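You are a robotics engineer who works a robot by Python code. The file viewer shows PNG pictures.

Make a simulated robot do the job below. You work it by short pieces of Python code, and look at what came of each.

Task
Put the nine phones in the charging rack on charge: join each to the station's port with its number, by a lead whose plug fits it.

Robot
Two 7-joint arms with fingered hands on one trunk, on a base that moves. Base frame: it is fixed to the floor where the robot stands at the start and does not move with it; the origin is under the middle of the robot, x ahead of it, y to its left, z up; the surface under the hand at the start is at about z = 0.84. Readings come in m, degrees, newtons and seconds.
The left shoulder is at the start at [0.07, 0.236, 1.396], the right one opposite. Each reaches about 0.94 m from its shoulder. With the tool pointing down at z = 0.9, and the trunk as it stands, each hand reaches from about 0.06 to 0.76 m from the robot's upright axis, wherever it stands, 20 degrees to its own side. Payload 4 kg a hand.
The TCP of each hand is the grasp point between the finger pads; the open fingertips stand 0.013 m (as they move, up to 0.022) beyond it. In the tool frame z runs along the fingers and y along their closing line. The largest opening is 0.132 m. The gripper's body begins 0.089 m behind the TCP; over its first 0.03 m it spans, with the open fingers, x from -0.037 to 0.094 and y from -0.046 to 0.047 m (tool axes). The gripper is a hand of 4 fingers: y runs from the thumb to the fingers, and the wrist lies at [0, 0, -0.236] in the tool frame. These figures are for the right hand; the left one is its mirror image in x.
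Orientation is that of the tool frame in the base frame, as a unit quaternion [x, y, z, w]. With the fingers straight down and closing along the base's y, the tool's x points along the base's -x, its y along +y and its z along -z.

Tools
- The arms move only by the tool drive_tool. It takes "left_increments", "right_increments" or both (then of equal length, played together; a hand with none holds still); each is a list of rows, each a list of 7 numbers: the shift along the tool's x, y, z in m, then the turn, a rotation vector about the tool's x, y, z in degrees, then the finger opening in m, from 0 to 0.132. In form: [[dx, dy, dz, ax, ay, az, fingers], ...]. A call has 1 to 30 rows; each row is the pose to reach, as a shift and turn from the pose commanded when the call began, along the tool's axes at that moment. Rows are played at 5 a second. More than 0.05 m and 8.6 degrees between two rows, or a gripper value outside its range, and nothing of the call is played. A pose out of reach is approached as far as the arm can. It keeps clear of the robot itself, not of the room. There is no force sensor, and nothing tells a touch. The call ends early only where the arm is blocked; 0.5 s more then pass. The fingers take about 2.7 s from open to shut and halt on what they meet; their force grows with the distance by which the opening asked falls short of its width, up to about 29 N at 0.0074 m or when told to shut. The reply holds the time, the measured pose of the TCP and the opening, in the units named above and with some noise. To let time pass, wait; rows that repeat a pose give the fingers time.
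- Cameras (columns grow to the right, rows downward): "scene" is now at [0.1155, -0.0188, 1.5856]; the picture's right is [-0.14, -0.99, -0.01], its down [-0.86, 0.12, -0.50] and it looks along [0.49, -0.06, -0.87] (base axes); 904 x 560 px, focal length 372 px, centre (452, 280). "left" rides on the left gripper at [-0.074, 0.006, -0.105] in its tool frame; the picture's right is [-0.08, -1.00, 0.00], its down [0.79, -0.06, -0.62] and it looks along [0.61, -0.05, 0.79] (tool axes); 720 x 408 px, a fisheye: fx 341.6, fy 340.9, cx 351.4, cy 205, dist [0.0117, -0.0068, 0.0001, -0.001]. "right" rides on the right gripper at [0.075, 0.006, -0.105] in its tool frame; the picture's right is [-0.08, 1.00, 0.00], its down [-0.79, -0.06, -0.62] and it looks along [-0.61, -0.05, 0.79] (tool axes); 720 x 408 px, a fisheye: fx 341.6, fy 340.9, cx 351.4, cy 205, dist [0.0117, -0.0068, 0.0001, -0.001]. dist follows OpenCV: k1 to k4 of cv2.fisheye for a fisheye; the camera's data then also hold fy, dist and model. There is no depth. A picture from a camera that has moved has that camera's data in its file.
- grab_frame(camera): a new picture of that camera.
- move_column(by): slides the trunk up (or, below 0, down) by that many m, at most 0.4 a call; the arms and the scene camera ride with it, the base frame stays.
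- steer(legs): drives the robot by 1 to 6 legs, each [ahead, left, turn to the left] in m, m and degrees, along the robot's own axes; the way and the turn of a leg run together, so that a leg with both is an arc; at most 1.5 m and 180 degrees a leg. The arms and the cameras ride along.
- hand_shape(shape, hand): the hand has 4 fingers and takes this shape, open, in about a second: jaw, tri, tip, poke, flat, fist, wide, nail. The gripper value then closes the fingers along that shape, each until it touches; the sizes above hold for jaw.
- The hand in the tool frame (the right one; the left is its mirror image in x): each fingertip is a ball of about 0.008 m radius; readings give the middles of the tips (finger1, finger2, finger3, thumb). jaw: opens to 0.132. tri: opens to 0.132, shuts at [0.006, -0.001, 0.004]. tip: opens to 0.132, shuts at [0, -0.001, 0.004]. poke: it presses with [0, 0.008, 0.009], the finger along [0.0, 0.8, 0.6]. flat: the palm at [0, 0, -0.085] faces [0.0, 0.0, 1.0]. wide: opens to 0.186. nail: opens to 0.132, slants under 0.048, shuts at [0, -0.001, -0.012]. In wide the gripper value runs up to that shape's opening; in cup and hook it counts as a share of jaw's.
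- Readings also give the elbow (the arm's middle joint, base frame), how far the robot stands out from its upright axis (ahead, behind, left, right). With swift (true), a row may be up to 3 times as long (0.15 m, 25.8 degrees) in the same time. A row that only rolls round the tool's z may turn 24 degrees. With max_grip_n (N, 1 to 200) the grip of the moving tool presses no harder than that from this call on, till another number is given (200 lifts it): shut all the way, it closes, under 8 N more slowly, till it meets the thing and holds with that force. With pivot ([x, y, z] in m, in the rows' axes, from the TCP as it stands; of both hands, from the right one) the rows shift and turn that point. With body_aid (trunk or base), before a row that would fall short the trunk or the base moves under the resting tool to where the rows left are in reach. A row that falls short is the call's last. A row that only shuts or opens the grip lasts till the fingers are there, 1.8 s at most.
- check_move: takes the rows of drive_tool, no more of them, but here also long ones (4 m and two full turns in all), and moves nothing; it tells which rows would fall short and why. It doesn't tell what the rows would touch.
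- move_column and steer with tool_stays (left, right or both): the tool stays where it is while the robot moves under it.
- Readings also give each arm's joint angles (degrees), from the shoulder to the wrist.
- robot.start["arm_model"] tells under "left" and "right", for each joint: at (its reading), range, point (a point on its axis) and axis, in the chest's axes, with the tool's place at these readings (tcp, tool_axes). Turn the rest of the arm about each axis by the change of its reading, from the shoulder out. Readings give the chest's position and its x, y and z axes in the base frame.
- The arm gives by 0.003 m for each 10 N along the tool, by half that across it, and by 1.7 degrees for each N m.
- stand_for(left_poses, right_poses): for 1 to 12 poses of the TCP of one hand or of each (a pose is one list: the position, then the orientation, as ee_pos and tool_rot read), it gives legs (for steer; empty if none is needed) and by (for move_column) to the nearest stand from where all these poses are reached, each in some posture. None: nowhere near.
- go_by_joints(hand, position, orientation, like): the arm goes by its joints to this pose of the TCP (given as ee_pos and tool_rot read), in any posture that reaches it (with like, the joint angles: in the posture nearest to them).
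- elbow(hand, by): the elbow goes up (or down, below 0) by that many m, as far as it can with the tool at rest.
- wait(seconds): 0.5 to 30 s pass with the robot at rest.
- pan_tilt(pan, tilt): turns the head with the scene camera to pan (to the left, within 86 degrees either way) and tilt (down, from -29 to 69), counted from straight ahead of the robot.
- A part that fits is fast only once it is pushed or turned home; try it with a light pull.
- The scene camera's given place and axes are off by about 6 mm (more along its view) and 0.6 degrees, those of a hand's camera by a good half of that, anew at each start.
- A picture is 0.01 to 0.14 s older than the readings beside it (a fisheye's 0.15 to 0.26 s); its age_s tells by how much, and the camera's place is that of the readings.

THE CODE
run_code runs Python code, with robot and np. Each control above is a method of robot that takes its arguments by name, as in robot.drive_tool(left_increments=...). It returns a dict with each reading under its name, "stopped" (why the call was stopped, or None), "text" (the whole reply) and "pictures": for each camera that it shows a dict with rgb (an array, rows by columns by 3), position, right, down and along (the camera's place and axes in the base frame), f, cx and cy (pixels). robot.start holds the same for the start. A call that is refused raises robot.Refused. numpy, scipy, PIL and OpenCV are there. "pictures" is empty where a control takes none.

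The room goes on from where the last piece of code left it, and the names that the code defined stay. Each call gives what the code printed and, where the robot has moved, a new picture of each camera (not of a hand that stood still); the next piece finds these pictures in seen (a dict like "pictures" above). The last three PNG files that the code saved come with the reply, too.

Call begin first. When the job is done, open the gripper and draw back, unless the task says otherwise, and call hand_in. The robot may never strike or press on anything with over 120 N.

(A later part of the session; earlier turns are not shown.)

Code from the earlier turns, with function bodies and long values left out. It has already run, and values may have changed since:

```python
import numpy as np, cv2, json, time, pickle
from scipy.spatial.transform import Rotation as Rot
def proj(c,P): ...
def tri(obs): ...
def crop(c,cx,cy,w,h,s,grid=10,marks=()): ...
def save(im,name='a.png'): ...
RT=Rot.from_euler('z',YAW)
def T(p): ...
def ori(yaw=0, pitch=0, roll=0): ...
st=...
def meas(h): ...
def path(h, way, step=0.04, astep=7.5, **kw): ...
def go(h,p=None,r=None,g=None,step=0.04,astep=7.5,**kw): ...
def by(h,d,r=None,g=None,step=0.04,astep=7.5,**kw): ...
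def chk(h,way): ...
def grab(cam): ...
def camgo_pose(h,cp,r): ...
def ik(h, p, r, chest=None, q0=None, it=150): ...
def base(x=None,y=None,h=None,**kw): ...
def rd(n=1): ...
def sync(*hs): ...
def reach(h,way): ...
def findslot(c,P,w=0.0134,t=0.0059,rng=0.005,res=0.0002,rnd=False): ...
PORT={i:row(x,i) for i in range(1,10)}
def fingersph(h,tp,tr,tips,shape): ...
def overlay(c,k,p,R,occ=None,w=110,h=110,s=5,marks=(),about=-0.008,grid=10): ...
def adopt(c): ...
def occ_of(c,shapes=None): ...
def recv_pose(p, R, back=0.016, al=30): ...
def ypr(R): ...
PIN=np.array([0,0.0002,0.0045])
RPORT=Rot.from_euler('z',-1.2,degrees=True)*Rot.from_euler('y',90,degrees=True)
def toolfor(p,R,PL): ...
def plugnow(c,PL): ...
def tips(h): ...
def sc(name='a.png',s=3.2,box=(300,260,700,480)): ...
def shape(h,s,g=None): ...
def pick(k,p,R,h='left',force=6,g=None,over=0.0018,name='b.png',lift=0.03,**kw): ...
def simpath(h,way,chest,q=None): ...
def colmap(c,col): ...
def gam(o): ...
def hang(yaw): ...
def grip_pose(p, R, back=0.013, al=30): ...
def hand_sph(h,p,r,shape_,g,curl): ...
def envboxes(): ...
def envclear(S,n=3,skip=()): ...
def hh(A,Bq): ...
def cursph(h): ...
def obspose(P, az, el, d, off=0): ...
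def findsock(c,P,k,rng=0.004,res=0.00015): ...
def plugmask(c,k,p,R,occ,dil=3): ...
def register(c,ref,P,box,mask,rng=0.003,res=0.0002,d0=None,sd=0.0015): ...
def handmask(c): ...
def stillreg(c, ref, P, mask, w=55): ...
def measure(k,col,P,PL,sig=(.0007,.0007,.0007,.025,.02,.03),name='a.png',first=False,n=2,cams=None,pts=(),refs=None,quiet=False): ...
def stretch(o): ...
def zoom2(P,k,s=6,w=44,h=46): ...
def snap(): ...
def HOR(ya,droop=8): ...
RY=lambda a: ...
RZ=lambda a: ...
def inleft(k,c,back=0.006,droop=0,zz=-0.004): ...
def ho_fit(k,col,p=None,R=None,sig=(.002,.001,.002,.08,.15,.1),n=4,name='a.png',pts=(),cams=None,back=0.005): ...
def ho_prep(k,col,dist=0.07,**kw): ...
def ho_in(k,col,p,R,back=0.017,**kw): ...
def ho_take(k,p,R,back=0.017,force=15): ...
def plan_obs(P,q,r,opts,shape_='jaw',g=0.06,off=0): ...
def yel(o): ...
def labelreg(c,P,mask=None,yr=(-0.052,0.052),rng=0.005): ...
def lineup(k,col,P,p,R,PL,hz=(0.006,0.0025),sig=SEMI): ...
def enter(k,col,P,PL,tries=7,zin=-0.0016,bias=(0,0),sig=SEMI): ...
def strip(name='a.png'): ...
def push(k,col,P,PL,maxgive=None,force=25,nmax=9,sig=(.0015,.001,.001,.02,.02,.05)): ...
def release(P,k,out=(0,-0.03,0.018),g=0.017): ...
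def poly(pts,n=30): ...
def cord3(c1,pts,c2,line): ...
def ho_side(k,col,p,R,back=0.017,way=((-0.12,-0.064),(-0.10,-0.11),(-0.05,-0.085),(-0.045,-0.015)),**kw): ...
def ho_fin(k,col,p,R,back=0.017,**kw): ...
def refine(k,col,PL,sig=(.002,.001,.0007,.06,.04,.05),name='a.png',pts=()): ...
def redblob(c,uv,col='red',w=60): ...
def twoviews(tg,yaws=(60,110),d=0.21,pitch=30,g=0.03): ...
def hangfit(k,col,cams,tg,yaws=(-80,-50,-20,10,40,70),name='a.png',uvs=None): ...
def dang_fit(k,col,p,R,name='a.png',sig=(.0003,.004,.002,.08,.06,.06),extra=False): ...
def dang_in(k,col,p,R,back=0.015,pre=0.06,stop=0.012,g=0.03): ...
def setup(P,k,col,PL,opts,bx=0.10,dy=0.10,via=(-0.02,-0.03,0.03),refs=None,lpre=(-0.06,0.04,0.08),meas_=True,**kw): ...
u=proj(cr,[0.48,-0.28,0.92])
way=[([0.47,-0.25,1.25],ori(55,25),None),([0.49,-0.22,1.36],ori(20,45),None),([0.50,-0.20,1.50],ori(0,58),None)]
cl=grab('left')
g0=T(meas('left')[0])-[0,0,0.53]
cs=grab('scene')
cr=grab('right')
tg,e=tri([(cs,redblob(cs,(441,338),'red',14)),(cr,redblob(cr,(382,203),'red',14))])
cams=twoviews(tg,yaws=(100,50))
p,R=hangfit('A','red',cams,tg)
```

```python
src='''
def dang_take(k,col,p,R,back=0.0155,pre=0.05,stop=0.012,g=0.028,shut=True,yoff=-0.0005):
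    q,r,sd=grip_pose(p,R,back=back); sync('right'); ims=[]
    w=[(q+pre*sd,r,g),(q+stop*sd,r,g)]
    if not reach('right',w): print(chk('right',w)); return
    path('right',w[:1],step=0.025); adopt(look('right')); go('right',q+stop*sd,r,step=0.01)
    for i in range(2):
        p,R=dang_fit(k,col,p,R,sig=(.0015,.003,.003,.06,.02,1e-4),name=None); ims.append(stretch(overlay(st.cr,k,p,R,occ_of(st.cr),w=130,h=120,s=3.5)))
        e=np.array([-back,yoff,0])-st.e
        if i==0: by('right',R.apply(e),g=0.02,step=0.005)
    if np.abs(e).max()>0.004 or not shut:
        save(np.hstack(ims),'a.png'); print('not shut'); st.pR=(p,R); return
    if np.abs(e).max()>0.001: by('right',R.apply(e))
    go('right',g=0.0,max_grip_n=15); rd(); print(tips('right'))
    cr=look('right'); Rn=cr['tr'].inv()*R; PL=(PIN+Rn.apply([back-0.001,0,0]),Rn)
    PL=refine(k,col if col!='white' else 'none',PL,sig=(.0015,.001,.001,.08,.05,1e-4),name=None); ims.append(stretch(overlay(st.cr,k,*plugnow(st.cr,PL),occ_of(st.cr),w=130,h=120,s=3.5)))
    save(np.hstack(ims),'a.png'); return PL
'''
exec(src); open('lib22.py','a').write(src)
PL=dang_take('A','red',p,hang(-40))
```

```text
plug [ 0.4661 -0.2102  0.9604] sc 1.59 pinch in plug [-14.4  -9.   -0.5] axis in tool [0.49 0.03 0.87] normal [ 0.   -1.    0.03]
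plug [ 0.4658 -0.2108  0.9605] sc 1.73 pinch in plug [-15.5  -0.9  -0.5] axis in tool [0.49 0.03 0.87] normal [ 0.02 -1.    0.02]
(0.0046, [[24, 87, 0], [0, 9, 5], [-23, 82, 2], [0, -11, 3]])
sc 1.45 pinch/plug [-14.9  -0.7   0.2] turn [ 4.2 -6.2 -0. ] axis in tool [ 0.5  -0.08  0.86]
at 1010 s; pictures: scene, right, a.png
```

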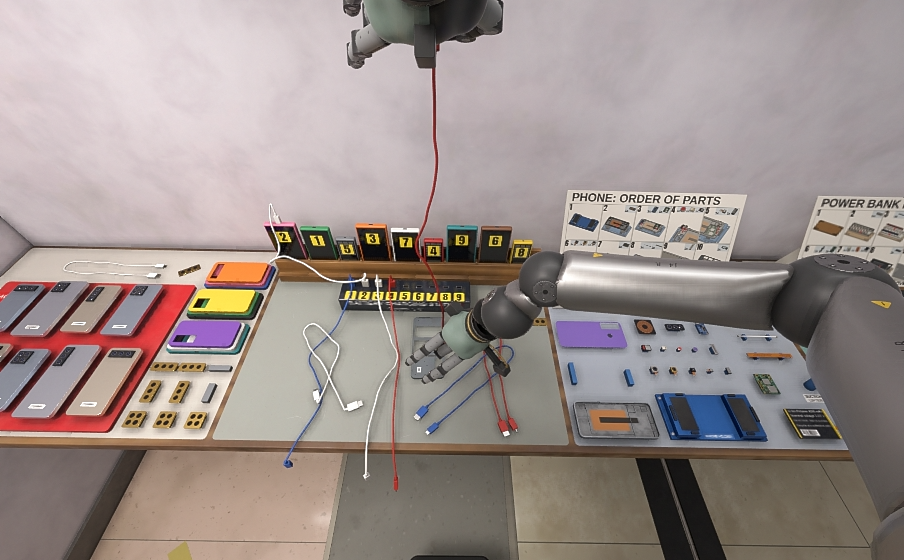

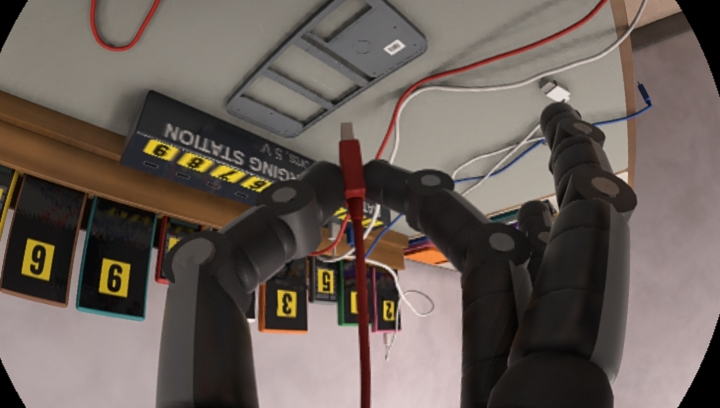

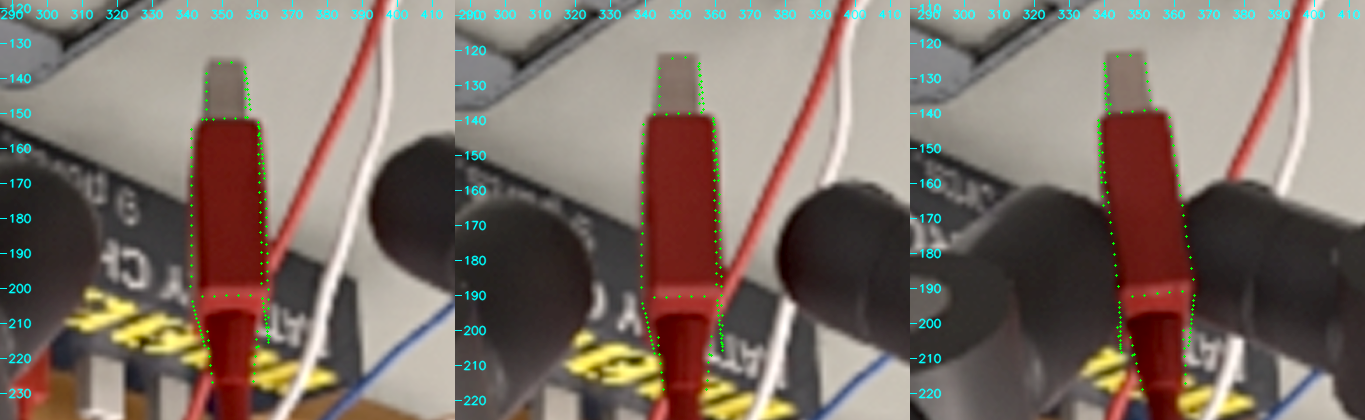

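```python
P=PORT[5]; st.Rt=Rot.from_euler('y',-1.0,degrees=True)*RPORT
q,r=toolfor(P+[0,0,0.025],st.Rt,PL); sync()
wl=[([0.46,-0.10,1.36],ori(15,45),None),([0.43,0.0,1.18],ori(60,15),None),([0.46,0.04,1.08],ori(120,0),None)]
print(chk('left',wl)[:40]); path('left',wl,step=0.015,astep=5)
wr=[([0.56,-0.17,1.02],r,None)]; print(chk('right',wr)[:40]); path('right',wr,step=0.015,astep=5)
print(base(0.10,P[1]+0.10,0,tool_stays='both')); sync()
print(envclear(hand_sph('right',q-[0,0,0.025],r,'tip',0.015,None)))
pl,rl=plan_obs(P+[0,0,0.012],q,r,[(140,30,0.26),(140,30,0.27),(140,30,0.28),(135,30,0.28)],shape_='nail',g=0.004,off=16)
print(tips('left')); c=sc('a.png',s=3.4,box=(280,220,640,540))
```

```text
every row is in reach
left fingertips at
every row is in reach
right fingertips a
[ 0.1066 -0.0073 -0.6   ]
[(1, 'ph7'), (3, 'station'), (7, 'rack')]
(140, 30, 0.26) [ 0.583 -0.015  0.933] hands 21 [(64, 'station')] ik (0.0, 26)
(140, 30, 0.27) [ 0.577 -0.009  0.938] hands 29 [(72, 'station')] ik (0.0, 25)
(140, 30, 0.28) [ 0.57  -0.004  0.943] hands 38 [(80, 'station')] ik (0.0, 25)
(135, 30, 0.28) [0.58  0.006 0.943] hands 43 [(74, 'station')] ik (0.0, 26)
(0.0043, [[-23, 79, 3], [0, 10, -9], [23, 77, 4], [0, -14, -12]])
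at 1029 s; pictures: scene, right, left, a.png
```

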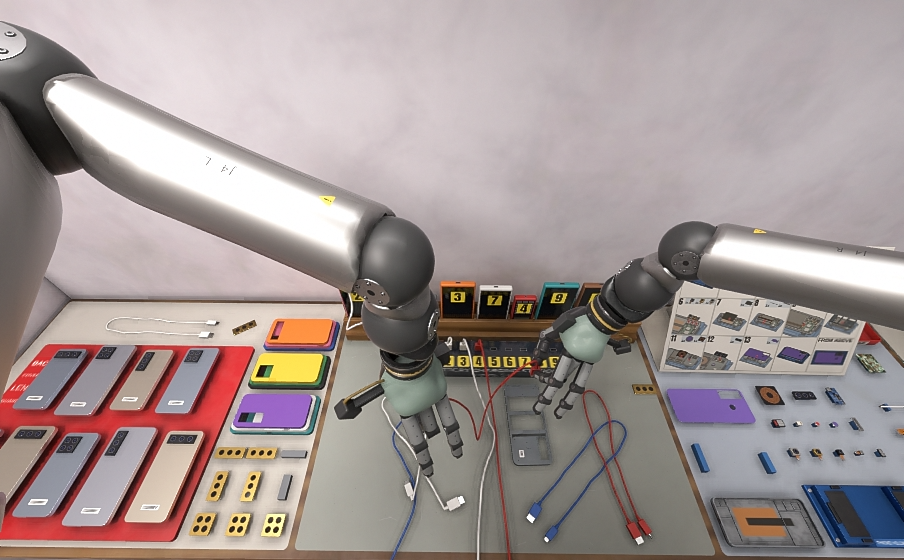

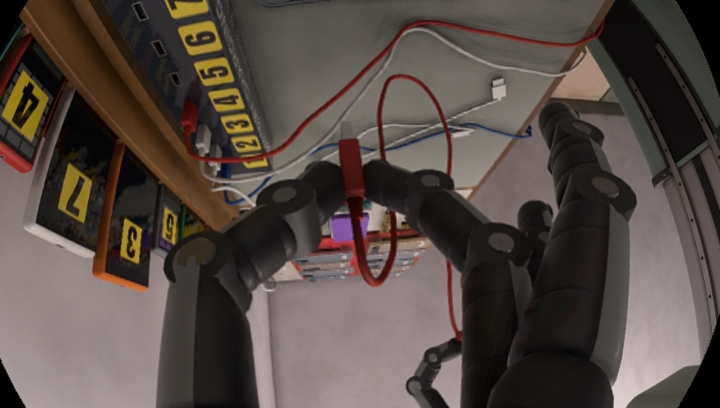

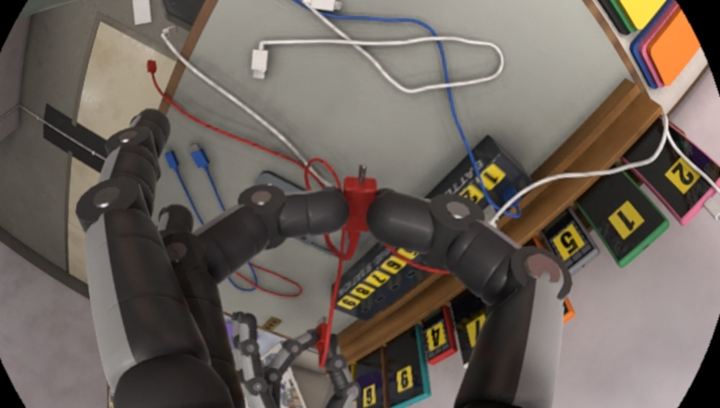

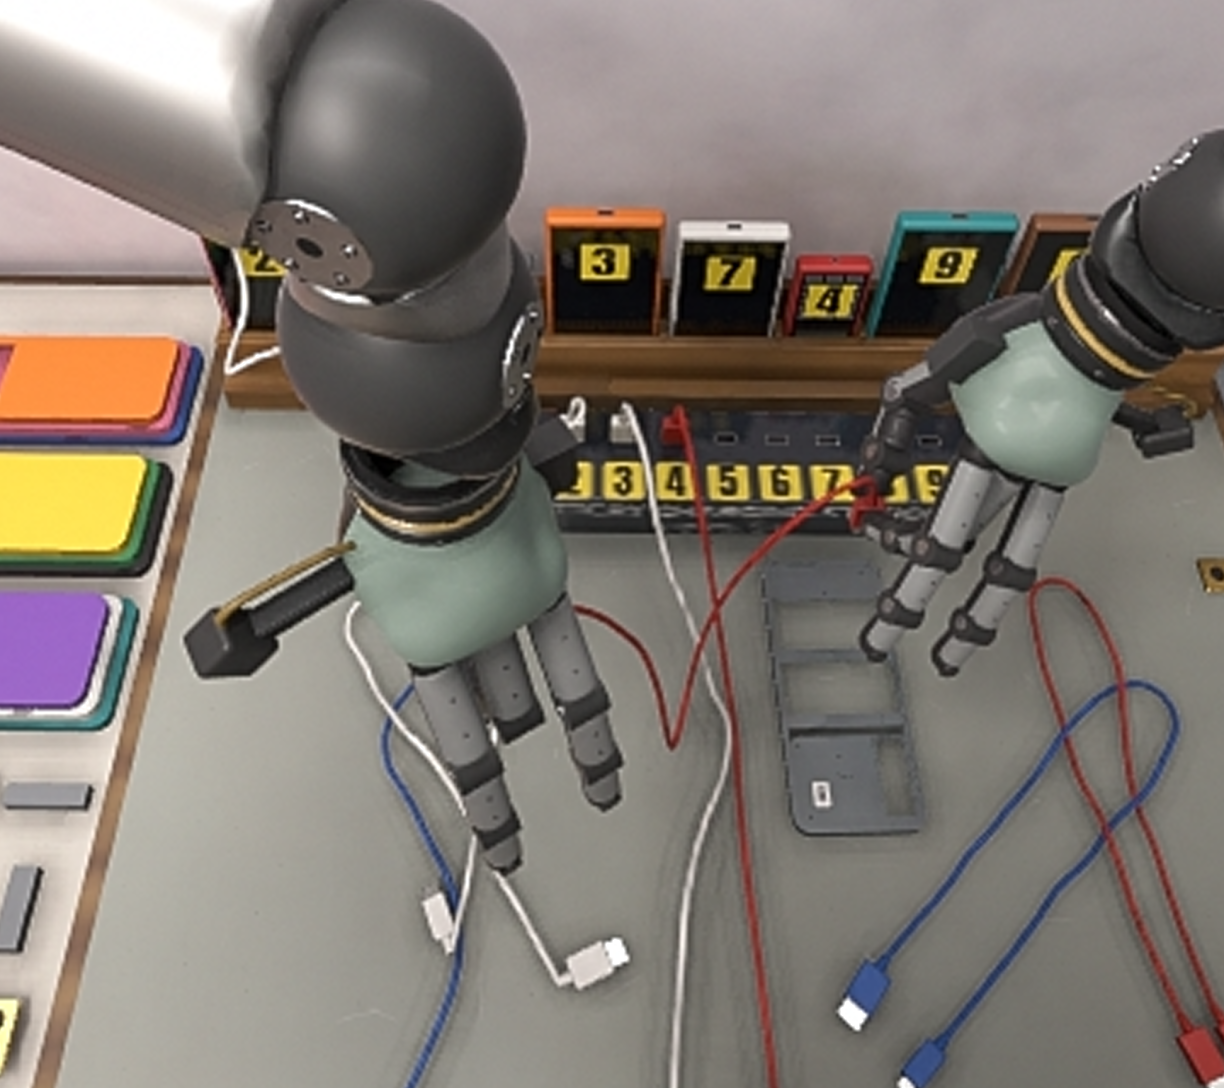

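```python
pl,rl=plan_obs(P+[0,0,0.012],q,r,[(138,33,0.275)],shape_='nail',g=0.004,off=17)
path('right',[(q+[-0.03,-0.035,0.04],r,None),(q+[-0.003,-0.02,0.002],r,None),(q,r,None)],step=0.012)
path('left',[(pl+[-0.04,0.03,0.03],rl,None),(pl,rl,None)],step=0.012); adopt(look('right'))
p,R,PL=measure('A','red',P,PL,sig=(.0015,.002,.001,.12,.04,.08),first=True,refs=[PORT[5],PORT[6]],n=4)
```

```text
(138, 33, 0.275) [ 0.578 -0.003  0.947] hands 36 [(79, 'station')] ik (0.0, 24)
l 0.62 [ 1.8 -1. ] r 0.79 [1.3 2.2]  | sc 1.63 tip [ 0.3  3.2 17.5] rot [ 0.2 -0.6 -1.8] pinch/plug [-16.   -1.    0.1] give [0.1 0.5 0.4]
at 1039 s; pictures: scene, right, left, a.png
```

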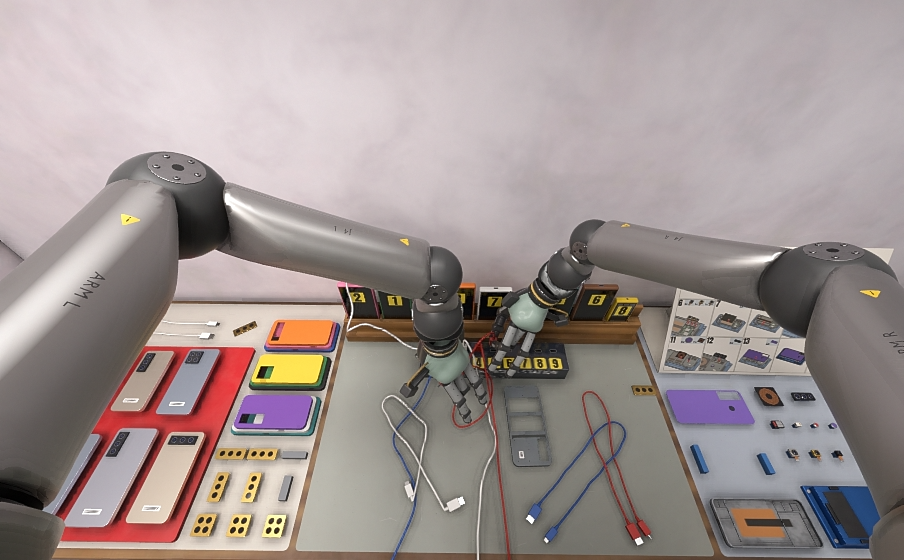

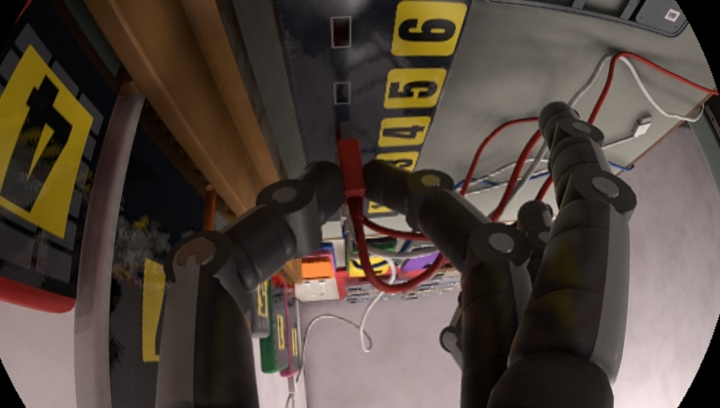

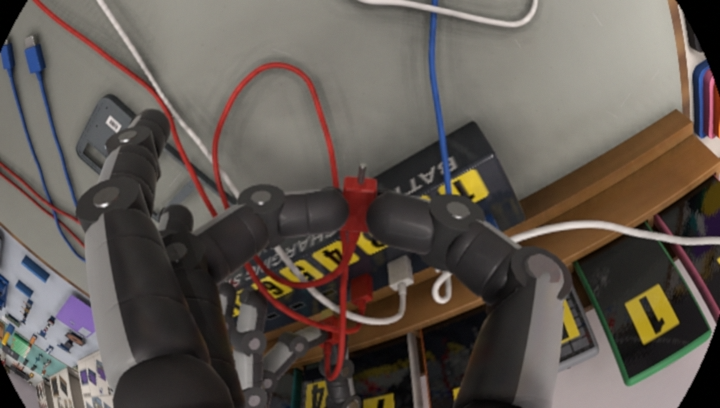

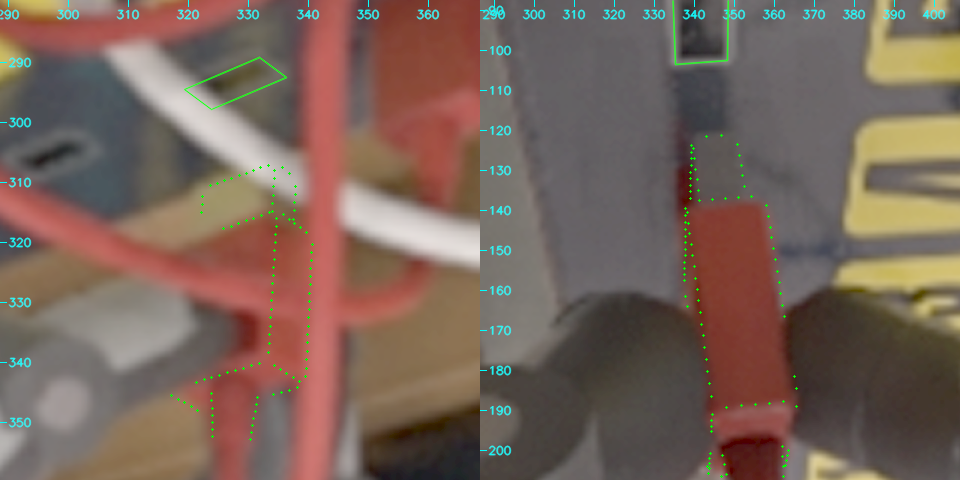

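```python
src='''
def obspose(P,az,el,d,off=0,dyaw=0):
    r=ori(az+dyaw,el+off-52); cp=np.asarray(P)+d*np.array([np.cos(np.radians(el))*np.cos(np.radians(az)),np.cos(np.radians(el))*np.sin(np.radians(az)),np.sin(np.radians(el))])
    return camgo_pose('left',cp,r),r
def plan_obs(P,q,r,opts,shape_='jaw',g=0.06,off=0,dyaw=0):
    lo=q-[0,0,0.026]; best=None
    for az,el,d in opts:
        pl,rl=obspose(P,az,el,d,off,dyaw); SL=hand_sph('left',pl,rl,shape_,g,1)
        m=min(hh(SL,hand_sph('right',q,r,'tip',0.003,1)),hh(SL,hand_sph('right',lo,r,'tip',0.016,None))); e=envclear(SL,1)
        print((az,el,d),np.round(pl,3),'hands',m,e,'ik',ik('left',pl,rl,it=60)[1:])
        if best is None and m>=15 and e[0][0]>=12: best=(pl,rl)
    return best
'''
exec(src); open('lib22.py','a').write(src)
pl,rl=plan_obs(P+[0,0,0.012],q,r,[(158,33,0.27),(158,33,0.28),(158,33,0.29)],shape_='nail',g=0.004,off=15,dyaw=10)
sync('left'); go('left',pl,rl,step=0.012)
p,R,PL=measure('A','red',P,PL,sig=(.0015,.002,.001,.12,.04,.08),first=True,refs=[PORT[5],PORT[6]],n=4)
```

```text
(158, 33, 0.27) [ 0.558 -0.036  0.947] hands 11 [(86, 'station')] ik (0.0, 22)
(158, 33, 0.28) [ 0.55  -0.033  0.953] hands 19 [(96, 'station')] ik (0.0, 22)
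(158, 33, 0.29) [ 0.542 -0.03   0.958] hands 27 [(103, 'table')] ik (0.0, 22)
l 0.76 [0.5 0.3] r 0.79 [1.4 2.3]  | sc 1.68 tip [ 0.6  1.6 17.7] rot [-3.1 -1.  -1.7] pinch/plug [-15.3  -0.3  -0.1] give [0.1 0.4 0.4]
at 1040 s; pictures: scene, left, a.png
```

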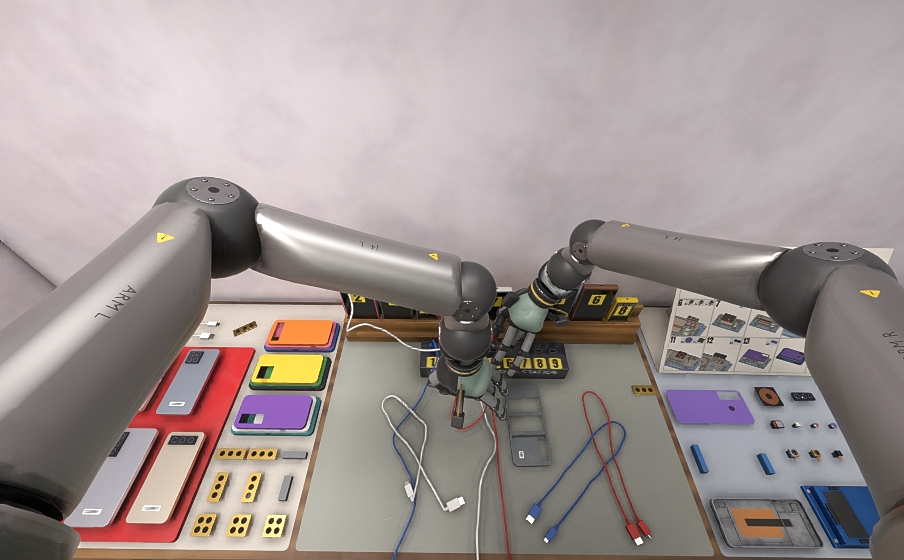

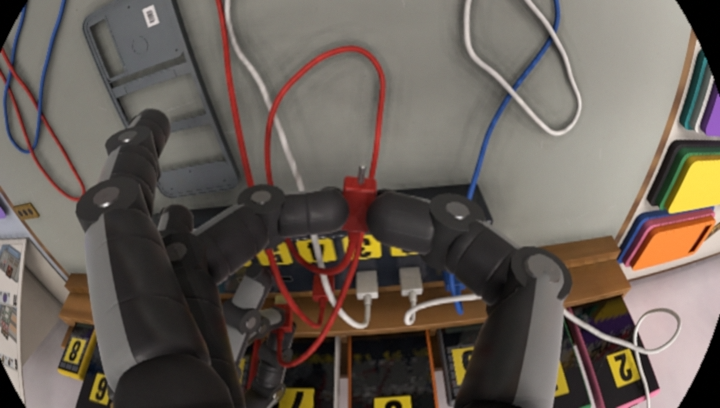

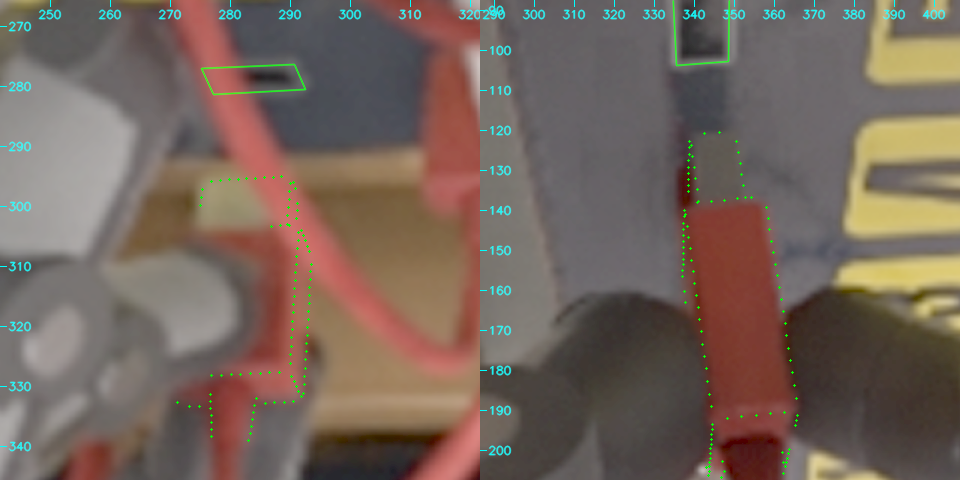

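```python
pl,rl=plan_obs(P+[0,0,0.012],q,r,[(156,43,0.27),(156,43,0.28),(156,43,0.29)],shape_='nail',g=0.004,off=16,dyaw=8)
sync('left'); go('left',pl,rl,step=0.012)
p,R,PL=measure('A','red',P,PL,sig=(.0015,.002,.001,.12,.04,.08),first=True,refs=[PORT[5],PORT[6]],n=4)
```

```text
(156, 43, 0.27) [ 0.567 -0.041  0.971] hands 22 [(97, 'station')] ik (0.0, 21)
(156, 43, 0.28) [ 0.56  -0.038  0.978] hands 30 [(107, 'station')] ik (0.0, 21)
(156, 43, 0.29) [ 0.554 -0.035  0.985] hands 39 [(116, 'station')] ik (0.0, 22)
l 0.64 [-0.4 -0.7] r 0.79 [1.2 2.5]  | sc 1.71 tip [ 0.4  0.8 18. ] rot [-4.  -1.1 -1. ] pinch/plug [-15.6  -0.5   0.1] give [0.3 0.1 0.4]
at 1042 s; pictures: scene, left, a.png
```

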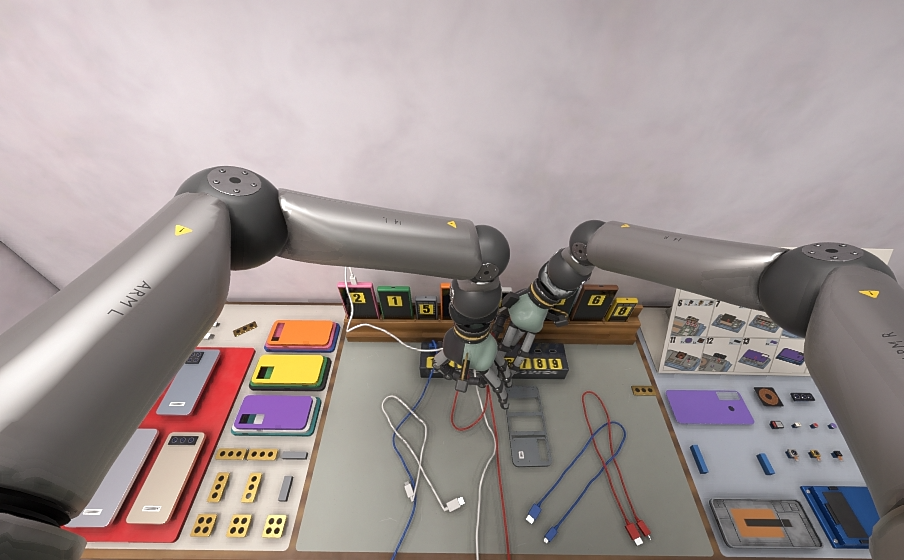

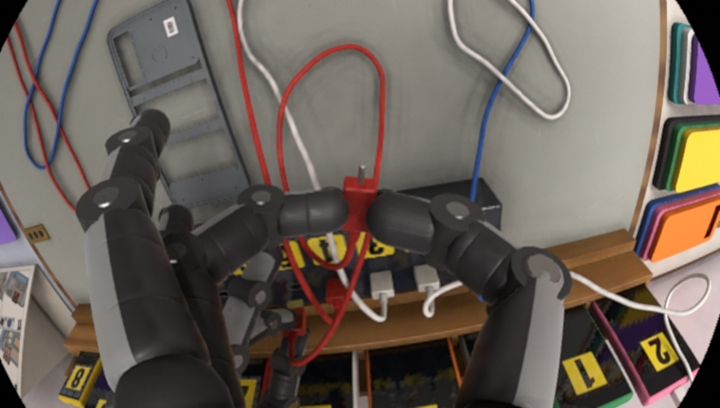

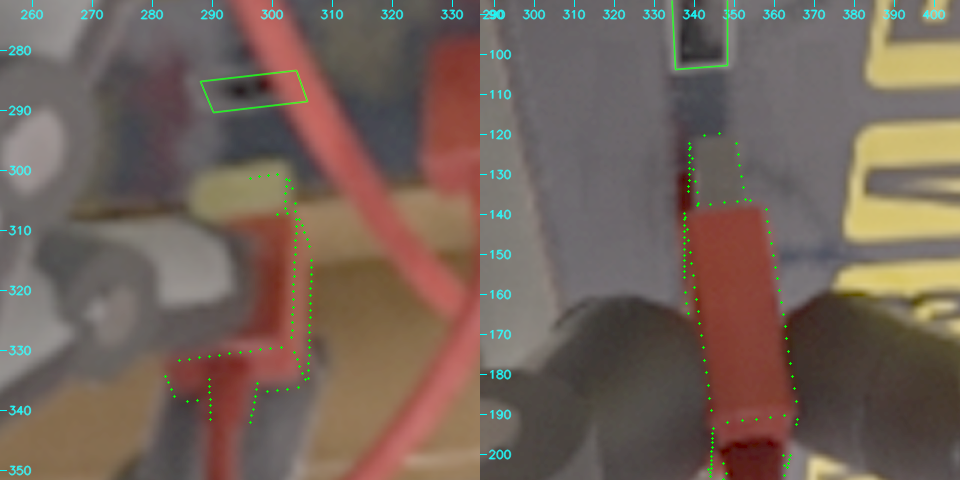

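```python
pl,rl=plan_obs(P+[0,0,0.012],q,r,[(162,42,0.275),(162,42,0.285)],shape_='nail',g=0.004,off=16,dyaw=2)
sync('left'); go('left',pl,rl,step=0.012)
p,R,PL=measure('A','red',P,PL,sig=(.0015,.002,.001,.12,.04,.08),first=True,refs=[PORT[5],PORT[6]],n=4)
print([(np.round((Pq-findslot(st.cams[0],Pq,rng=0.004)[0])*1000,1),round(findslot(st.cams[0],Pq,rng=0.004)[1],2)) for Pq in (PORT[5],PORT[6])])
```

```text
(162, 42, 0.275) [ 0.555 -0.058  0.972] hands 39 [(107, 'station')] ik (0.0, 19)
(162, 42, 0.285) [ 0.548 -0.056  0.979] hands 46 [(117, 'station')] ik (0.0, 20)
l 0.66 [1.6 1.1] r 0.79 [1.4 2.2]  | sc 1.75 tip [ 0.6  2.2 17.4] rot [-2.8 -0.9 -1.7] pinch/plug [-15.5  -0.7  -0.1] give [0.1 0.3 0.5]
[(array([1.1, 1.2, 0. ]), 0.66), (array([ 2.8, -4. ,  0. ]), 0.17)]
at 1043 s; pictures: scene, left, a.png
```

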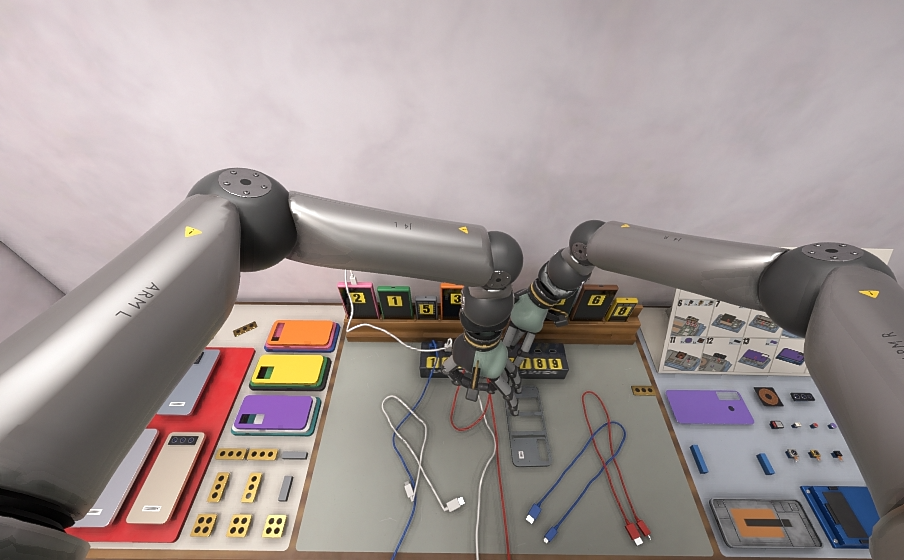

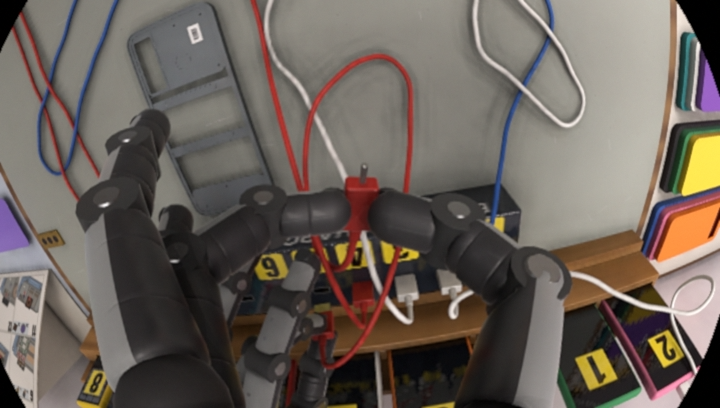

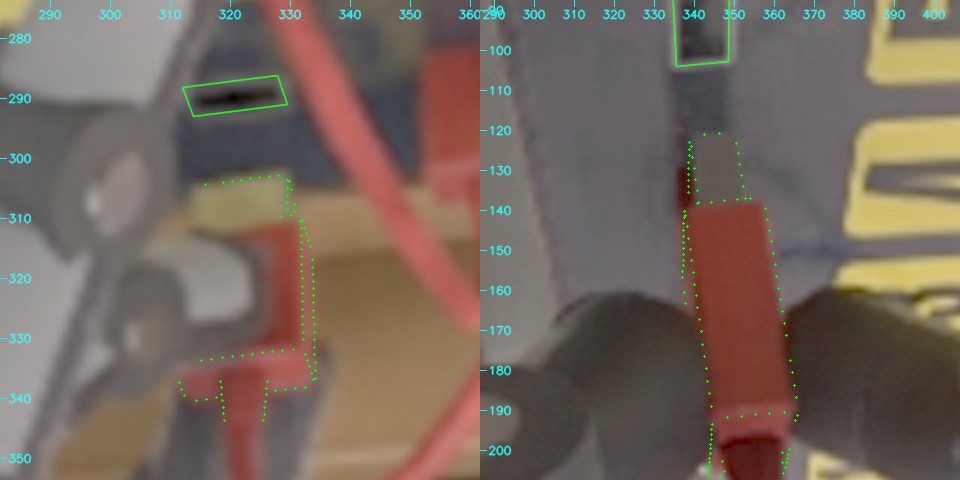

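```python
p,R,PL=lineup('A','red',P,p,R,PL)
ok,PL=enter('A','red',P,PL); print(ok); strip('b.png')
if ok: PL=push('A','red',P,PL,maxgive=0.008); strip('a.png')
```

```text
du [-0.7  0.4] l 0.42 [1.5 0.9] r 0.86 [-0.3  3.7]  | sc 1.58 tip [-0.3 -0.6  6.3] rot [-0.7  0.6 -0.4] pinch/plug [-15.8  -1.4  -0.1] give [ 1.4 -0.8 -0.4]
du [-0.7  0.3] l 0.75 [1.3 1.6] r 0.87 [0.6 3.3]  | sc 1.71 tip [0.5 1.4 2.5] rot [-0.1 -0.5 -1.3] pinch/plug [-15.8  -1.3  -0.1] give [ 0.5 -0.1  0.3]
   down [-0.4 -1.1 -4.5] du [-0.8  0.3] l 0.76 [1.4 1.6] r 0.86 [0.1 2.8]  | sc 1.88 tip [ 0.   1.4 -1.3] rot [ 3.2 -0.6 -1.1] pinch/plug [-15.3  -0.7  -0.2] give [ 0.8 -0.5  0.9]
du [-0.2  0.1] l 0.87 [1.4 1.1] r 0.90 [0.4 2.2]  | sc 1.70 tip [-0.8 -0.2  1.6] rot [-0.  -0.5 -0.9] pinch/plug [-15.8  -1.2  -0. ] give [0.7 0.2 0.2]
  lifted
   down [ 0.6  0.2 -3.6] du [-0.4  0.1] l 0.83 [1.5 1.2] r 0.89 [-0.   3.8]  | sc 1.78 tip [ 0.1  0.6 -1. ] rot [ 1.8 -0.8 -0.8] pinch/plug [-16.   -1.8  -0. ] give [ 0.3 -1.7  1.4]
   press [-0.1 -0.3 -1.6] du [-0.4  0.1] l 0.85 [1.6 1.2] r 0.90 [-0.4  3. ]  | sc 1.83 tip [ 0.1  0.8 -1.1] rot [ 1.9 -0.8 -0.6] pinch/plug [-15.6  -1.5  -0.1] give [ 0.3 -1.1  2.5]
   press [-0.1 -0.4 -1.6] du [-1.1  0.5] l 0.57 [1.2 1.9] r 0.88 [-0.7  2.2]  | sc 1.83 tip [ 0.1  1.3 -1.8] rot [ 2.6 -0.6 -0.7] pinch/plug [-15.   -0.7  -0.1] give [1.4 0.1 2.4]
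True
du [-1.   0.4] l 0.65 [1.5 1.8] r 0.82 [-0.2  4. ]  | sc 1.77 tip [-0.3  2.3 -3.2] rot [ 5.7 -0.8 -1.2] pinch/plug [-14.4  -0.7   0.3] give [0.9 0.1 1.7]
du [-0.3  0.2] l 0.83 [1.6 1.3] r 0.83 [-0.5  3.7]  | sc 1.74 tip [-0.2  1.9 -4. ] rot [ 3.6 -0.2 -0.8] pinch/plug [-14.4  -0.8   0.5] give [ 1.2 -0.5  3.5]
du [ 0.6 -0.2] l 0.81 [2.  0.5] r 0.88 [0.2 3. ]  | sc 1.68 tip [-0.1  1.  -4.2] rot [ 1.4 -0.4 -0.3] pinch/plug [-14.3  -0.8   0.6] give [ 1.2 -0.4  5.7]
du [-0.1  0. ] l 0.85 [2.3 0.5] r 0.87 [1.  2.3]  | sc 1.66 tip [-0.1  1.7 -5. ] rot [ 2.4  0.5 -0.4] pinch/plug [-14.   -0.5   0.7] give [ 1.1 -0.7  6.3]
du [ 0.3 -0.1] l 0.77 [2.2 0.3] r 0.82 [-0.3  3.5]  | sc 1.32 tip [-0.3 -0.3 -9. ] rot [-2.8  0.4  0.3] pinch/plug [-14.   -0.8   0.8] give [ 1.8 -1.   3.6]
du [ 0.1 -0. ] l 0.76 [2.4 0.4] r 0.81 [-0.2  3.5]  | sc 1.26 tip [-0.1 -2.  -8.8] rot [-5.8  0.5  0.4] pinch/plug [-13.6  -0.3   0.7] give [ 1.9 -1.1  5.2]
du [ 0.7 -0. ] l 0.65 [2.5 0.1] r 0.83 [-0.2  3.5]  | sc 1.27 tip [ 0.1 -3.2 -8.7] rot [-6.9  0.2  0.1] pinch/plug [-13.2   0.3   0.8] give [ 2.9 -0.9  7.3]
du [ 0.7 -0.1] l 0.63 [2.6 0.1] r 0.83 [-0.2  3.6]  | sc 1.24 tip [ 0.3 -3.  -8.6] rot [-6.6 -0.1 -0.7] pinch/plug [-12.9   0.4   0.8] give [ 3.  -0.7  9. ]
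at 1059 s; pictures: scene, right, b.png, a.png
```

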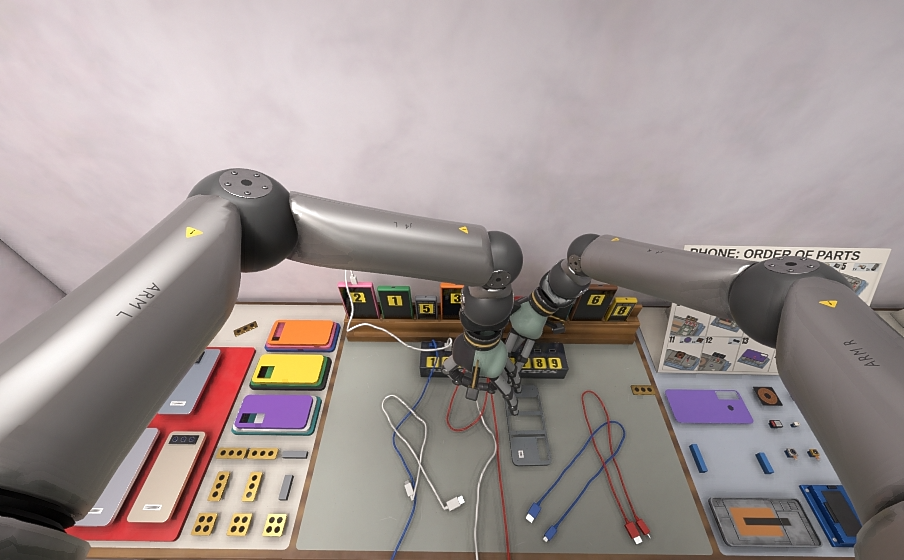

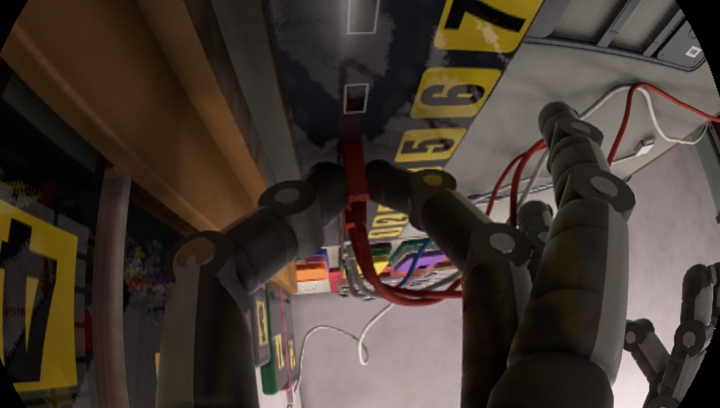

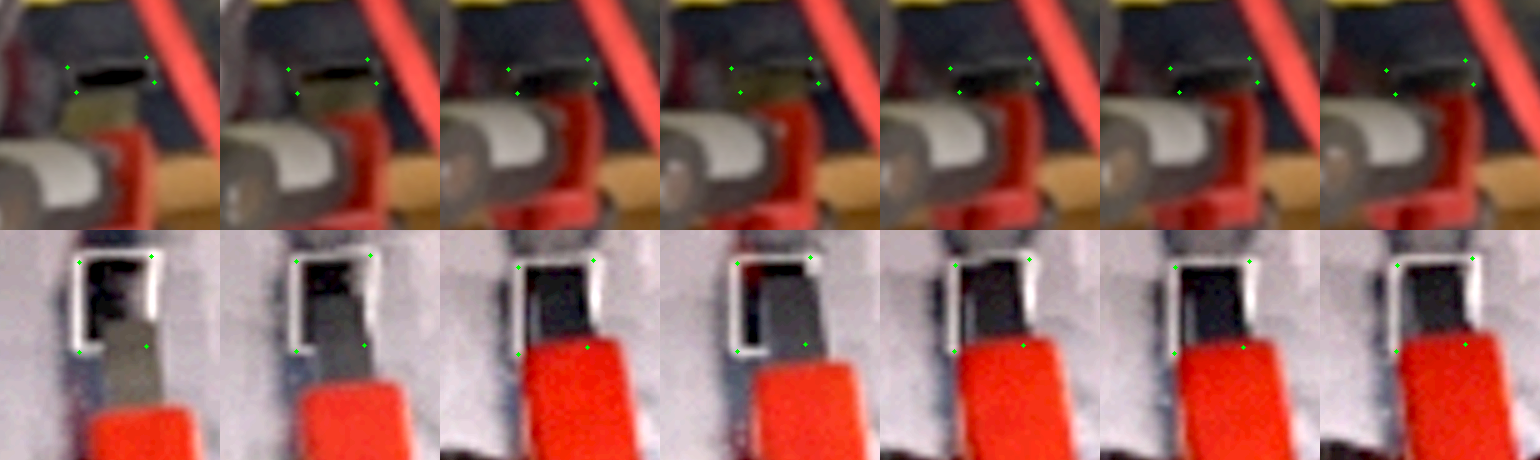

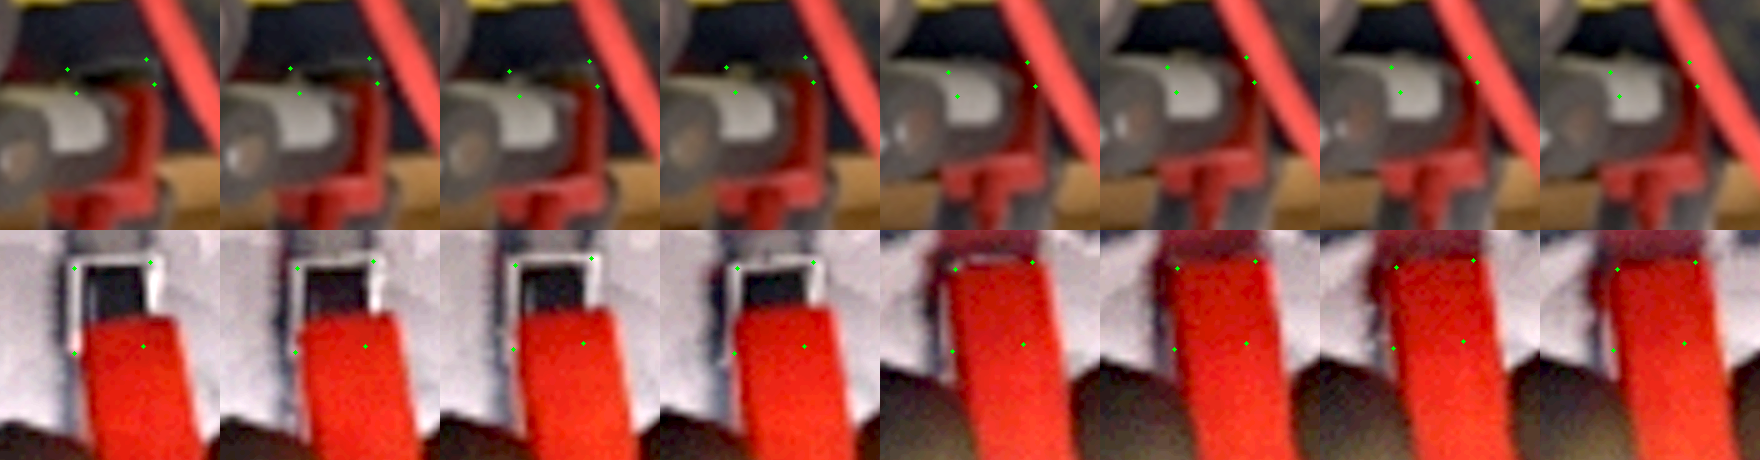

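```python
release(P,'A',g=0.015); st.port.add(5)
sync(); by('right',[-0.025,-0.05,0.08],step=0.02); by('left',[-0.03,0.02,0.07],step=0.015)
go('right',[0.55,-0.30,1.10],step=0.03)
print(base(0.0,-0.05,0,tool_stays='both')); sync()
wl=[([0.52,0.0,1.08],ori(90,0),None),([0.53,0.0,1.08],ori(38,0),None)]; print(chk('left',wl)[:40]); path('left',wl,step=0.012,astep=5)
cl=look('left'); p,R=inleft('P',cl,0.007,8); pR,rR=recv_pose(p,R); zR=T(rR.apply([0,0,1])); sync('right')
way=[(pR-0.17*zR+[0,0,0.01],rR)]; print(chk('right',way)[:40])
go('right',*way[0],0.036,step=0.03); sync('right'); go('right',pR-0.10*zR+R.apply([0.02,-0.03,0]),rR,step=0.02)
rd(); cams=[grab('left',2),grab('right',2)]
p,R=inleft('P',cams[0],0.008,28)
p,R=ho_fit('P','red',p,R,cams=cams,sig=(.002,.001,.002,.15,.25,.1),n=5); print(tips('left'))
```

```text
[-0.0003 -0.0481 -0.3   ]
every row is in reach
left fingertips at
every row is in reach
right fingertips a
plug [0.5365 0.0018 1.0812] [38.  -5.3 -3.1] sc 2.03 in left [-6.5 -2.5 -1.5] right pinch in plug [-82.4 -79.6  -3.7]
(0.0051, [[-23, 79, 3], [1, 9, -10], [23, 77, 4], [0, -14, -13]])
at 1083 s; pictures: scene, right, left, b.png, a.png
```

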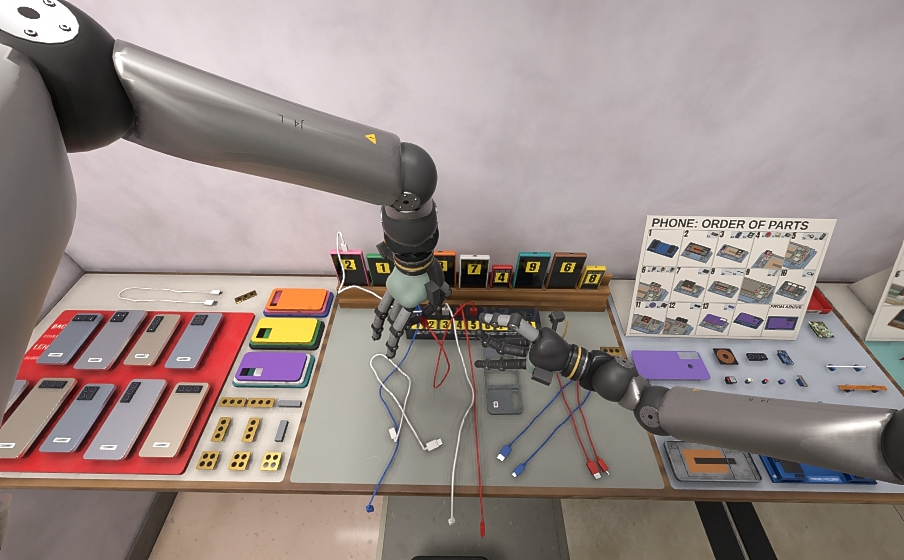

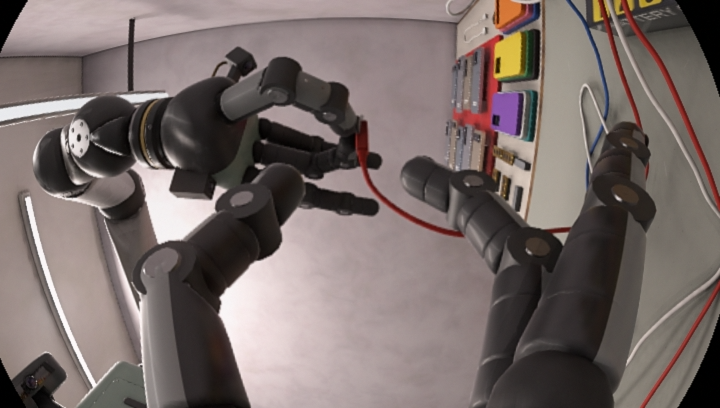

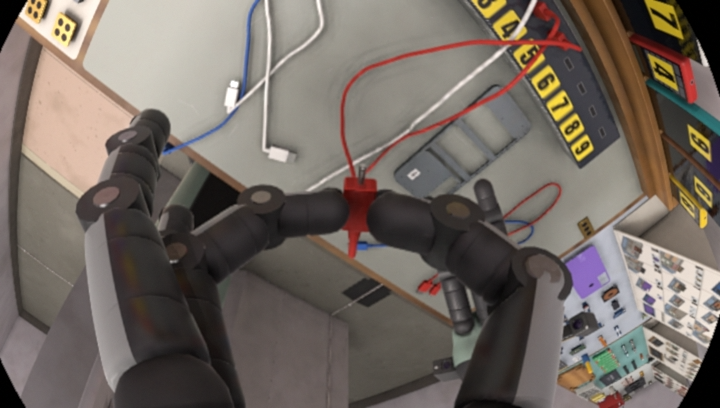

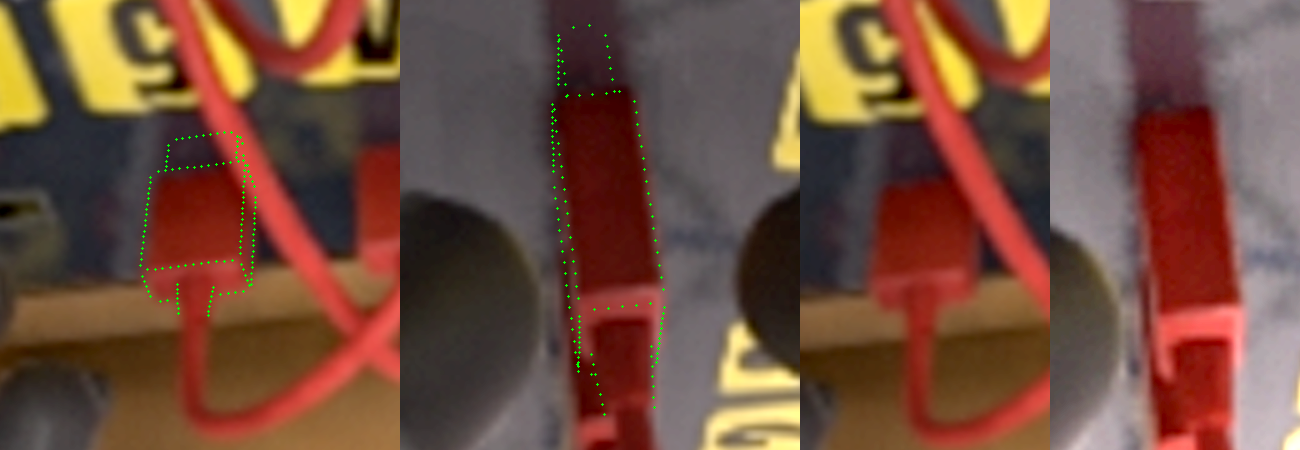

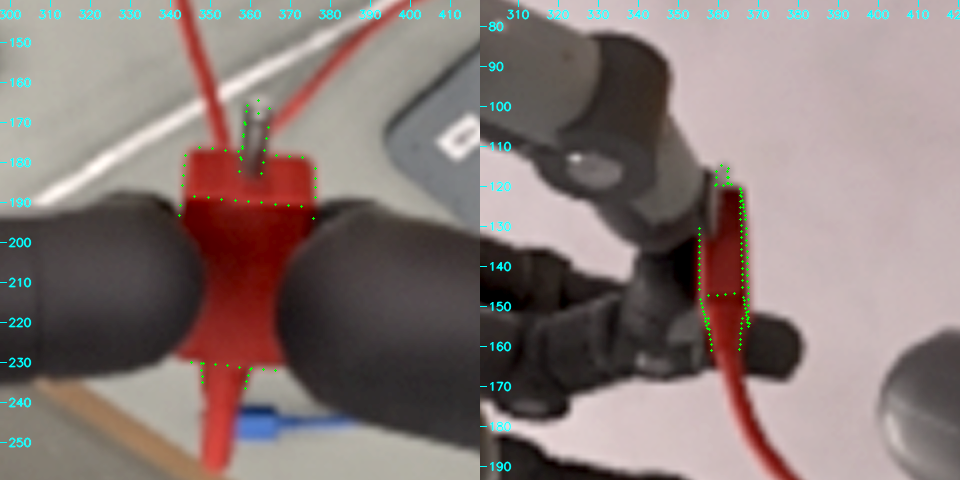

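```python
cl=st.cl; SL=fingersph('left',cl['tp'],cl['tr'],cl['tips']['left'],'nail')
print(np.round(R.inv().apply(SL[0][[0,9]]-p)*1000,1))
tp_closed=np.array([[0.023,0.08,0.003],[0,0.0095,0.005],[-0.023,0.08,0.003],[0,-0.0115,0.003]])
for back in (0.017,0.019,0.020,0.021):
    o=[]
    for al in (30,20,10):
        pR,rR=recv_pose(p,R,back=back,al=al); SR=fingersph('right',pR,RT.inv()*rR,tp_closed,'tip')
        o.append((hh(SL,SR),hh(hand_sph('right',pR,rR,'tip',0.005,1),cursph('left')),ik('right',pR,rR,it=50)[1:]))
    print(back,o)
```

```text
[[ -6.3  10.9  10. ]
 [ -5.2 -12.2  11.2]]
0.017 [(-3, -5, (0.0, 42)), (-3, -5, (0.0, 37)), (-2, -5, (0.0, 31))]
0.019 [(-2, -4, (0.0, 42)), (-1, -4, (0.0, 37)), (-1, -4, (0.0, 31))]
0.02 [(-1, -3, (0.0, 42)), (-1, -3, (0.0, 37)), (0, -3, (0.0, 31))]
0.021 [(0, -2, (0.0, 42)), (0, -2, (0.0, 37)), (0, -2, (0.0, 31))]
at 1083 s; pictures: none, as the robot has not moved
```

```python
p,R=ho_side('P','red',p,R,back=0.0195,way=((-0.055,-0.075),(-0.048,-0.015)),name=None)
p,R=ho_fin('P','red',p,R,back=0.0205)
```

```text
plug [0.5369 0.0024 1.0819] [37.  -4.2 -4.7] sc 2.01 in left [-7.2 -2.6 -2.2] right pinch in plug [-48.8 -14.7   0.1]
plug [0.537  0.0021 1.0809] [35.2 -4.3 -7.5] sc 1.72 in left [-6.6 -2.8 -1.1] right pinch in plug [-18.5  -0.1  -0.4]
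at 1087 s; pictures: scene, right, a.png
```

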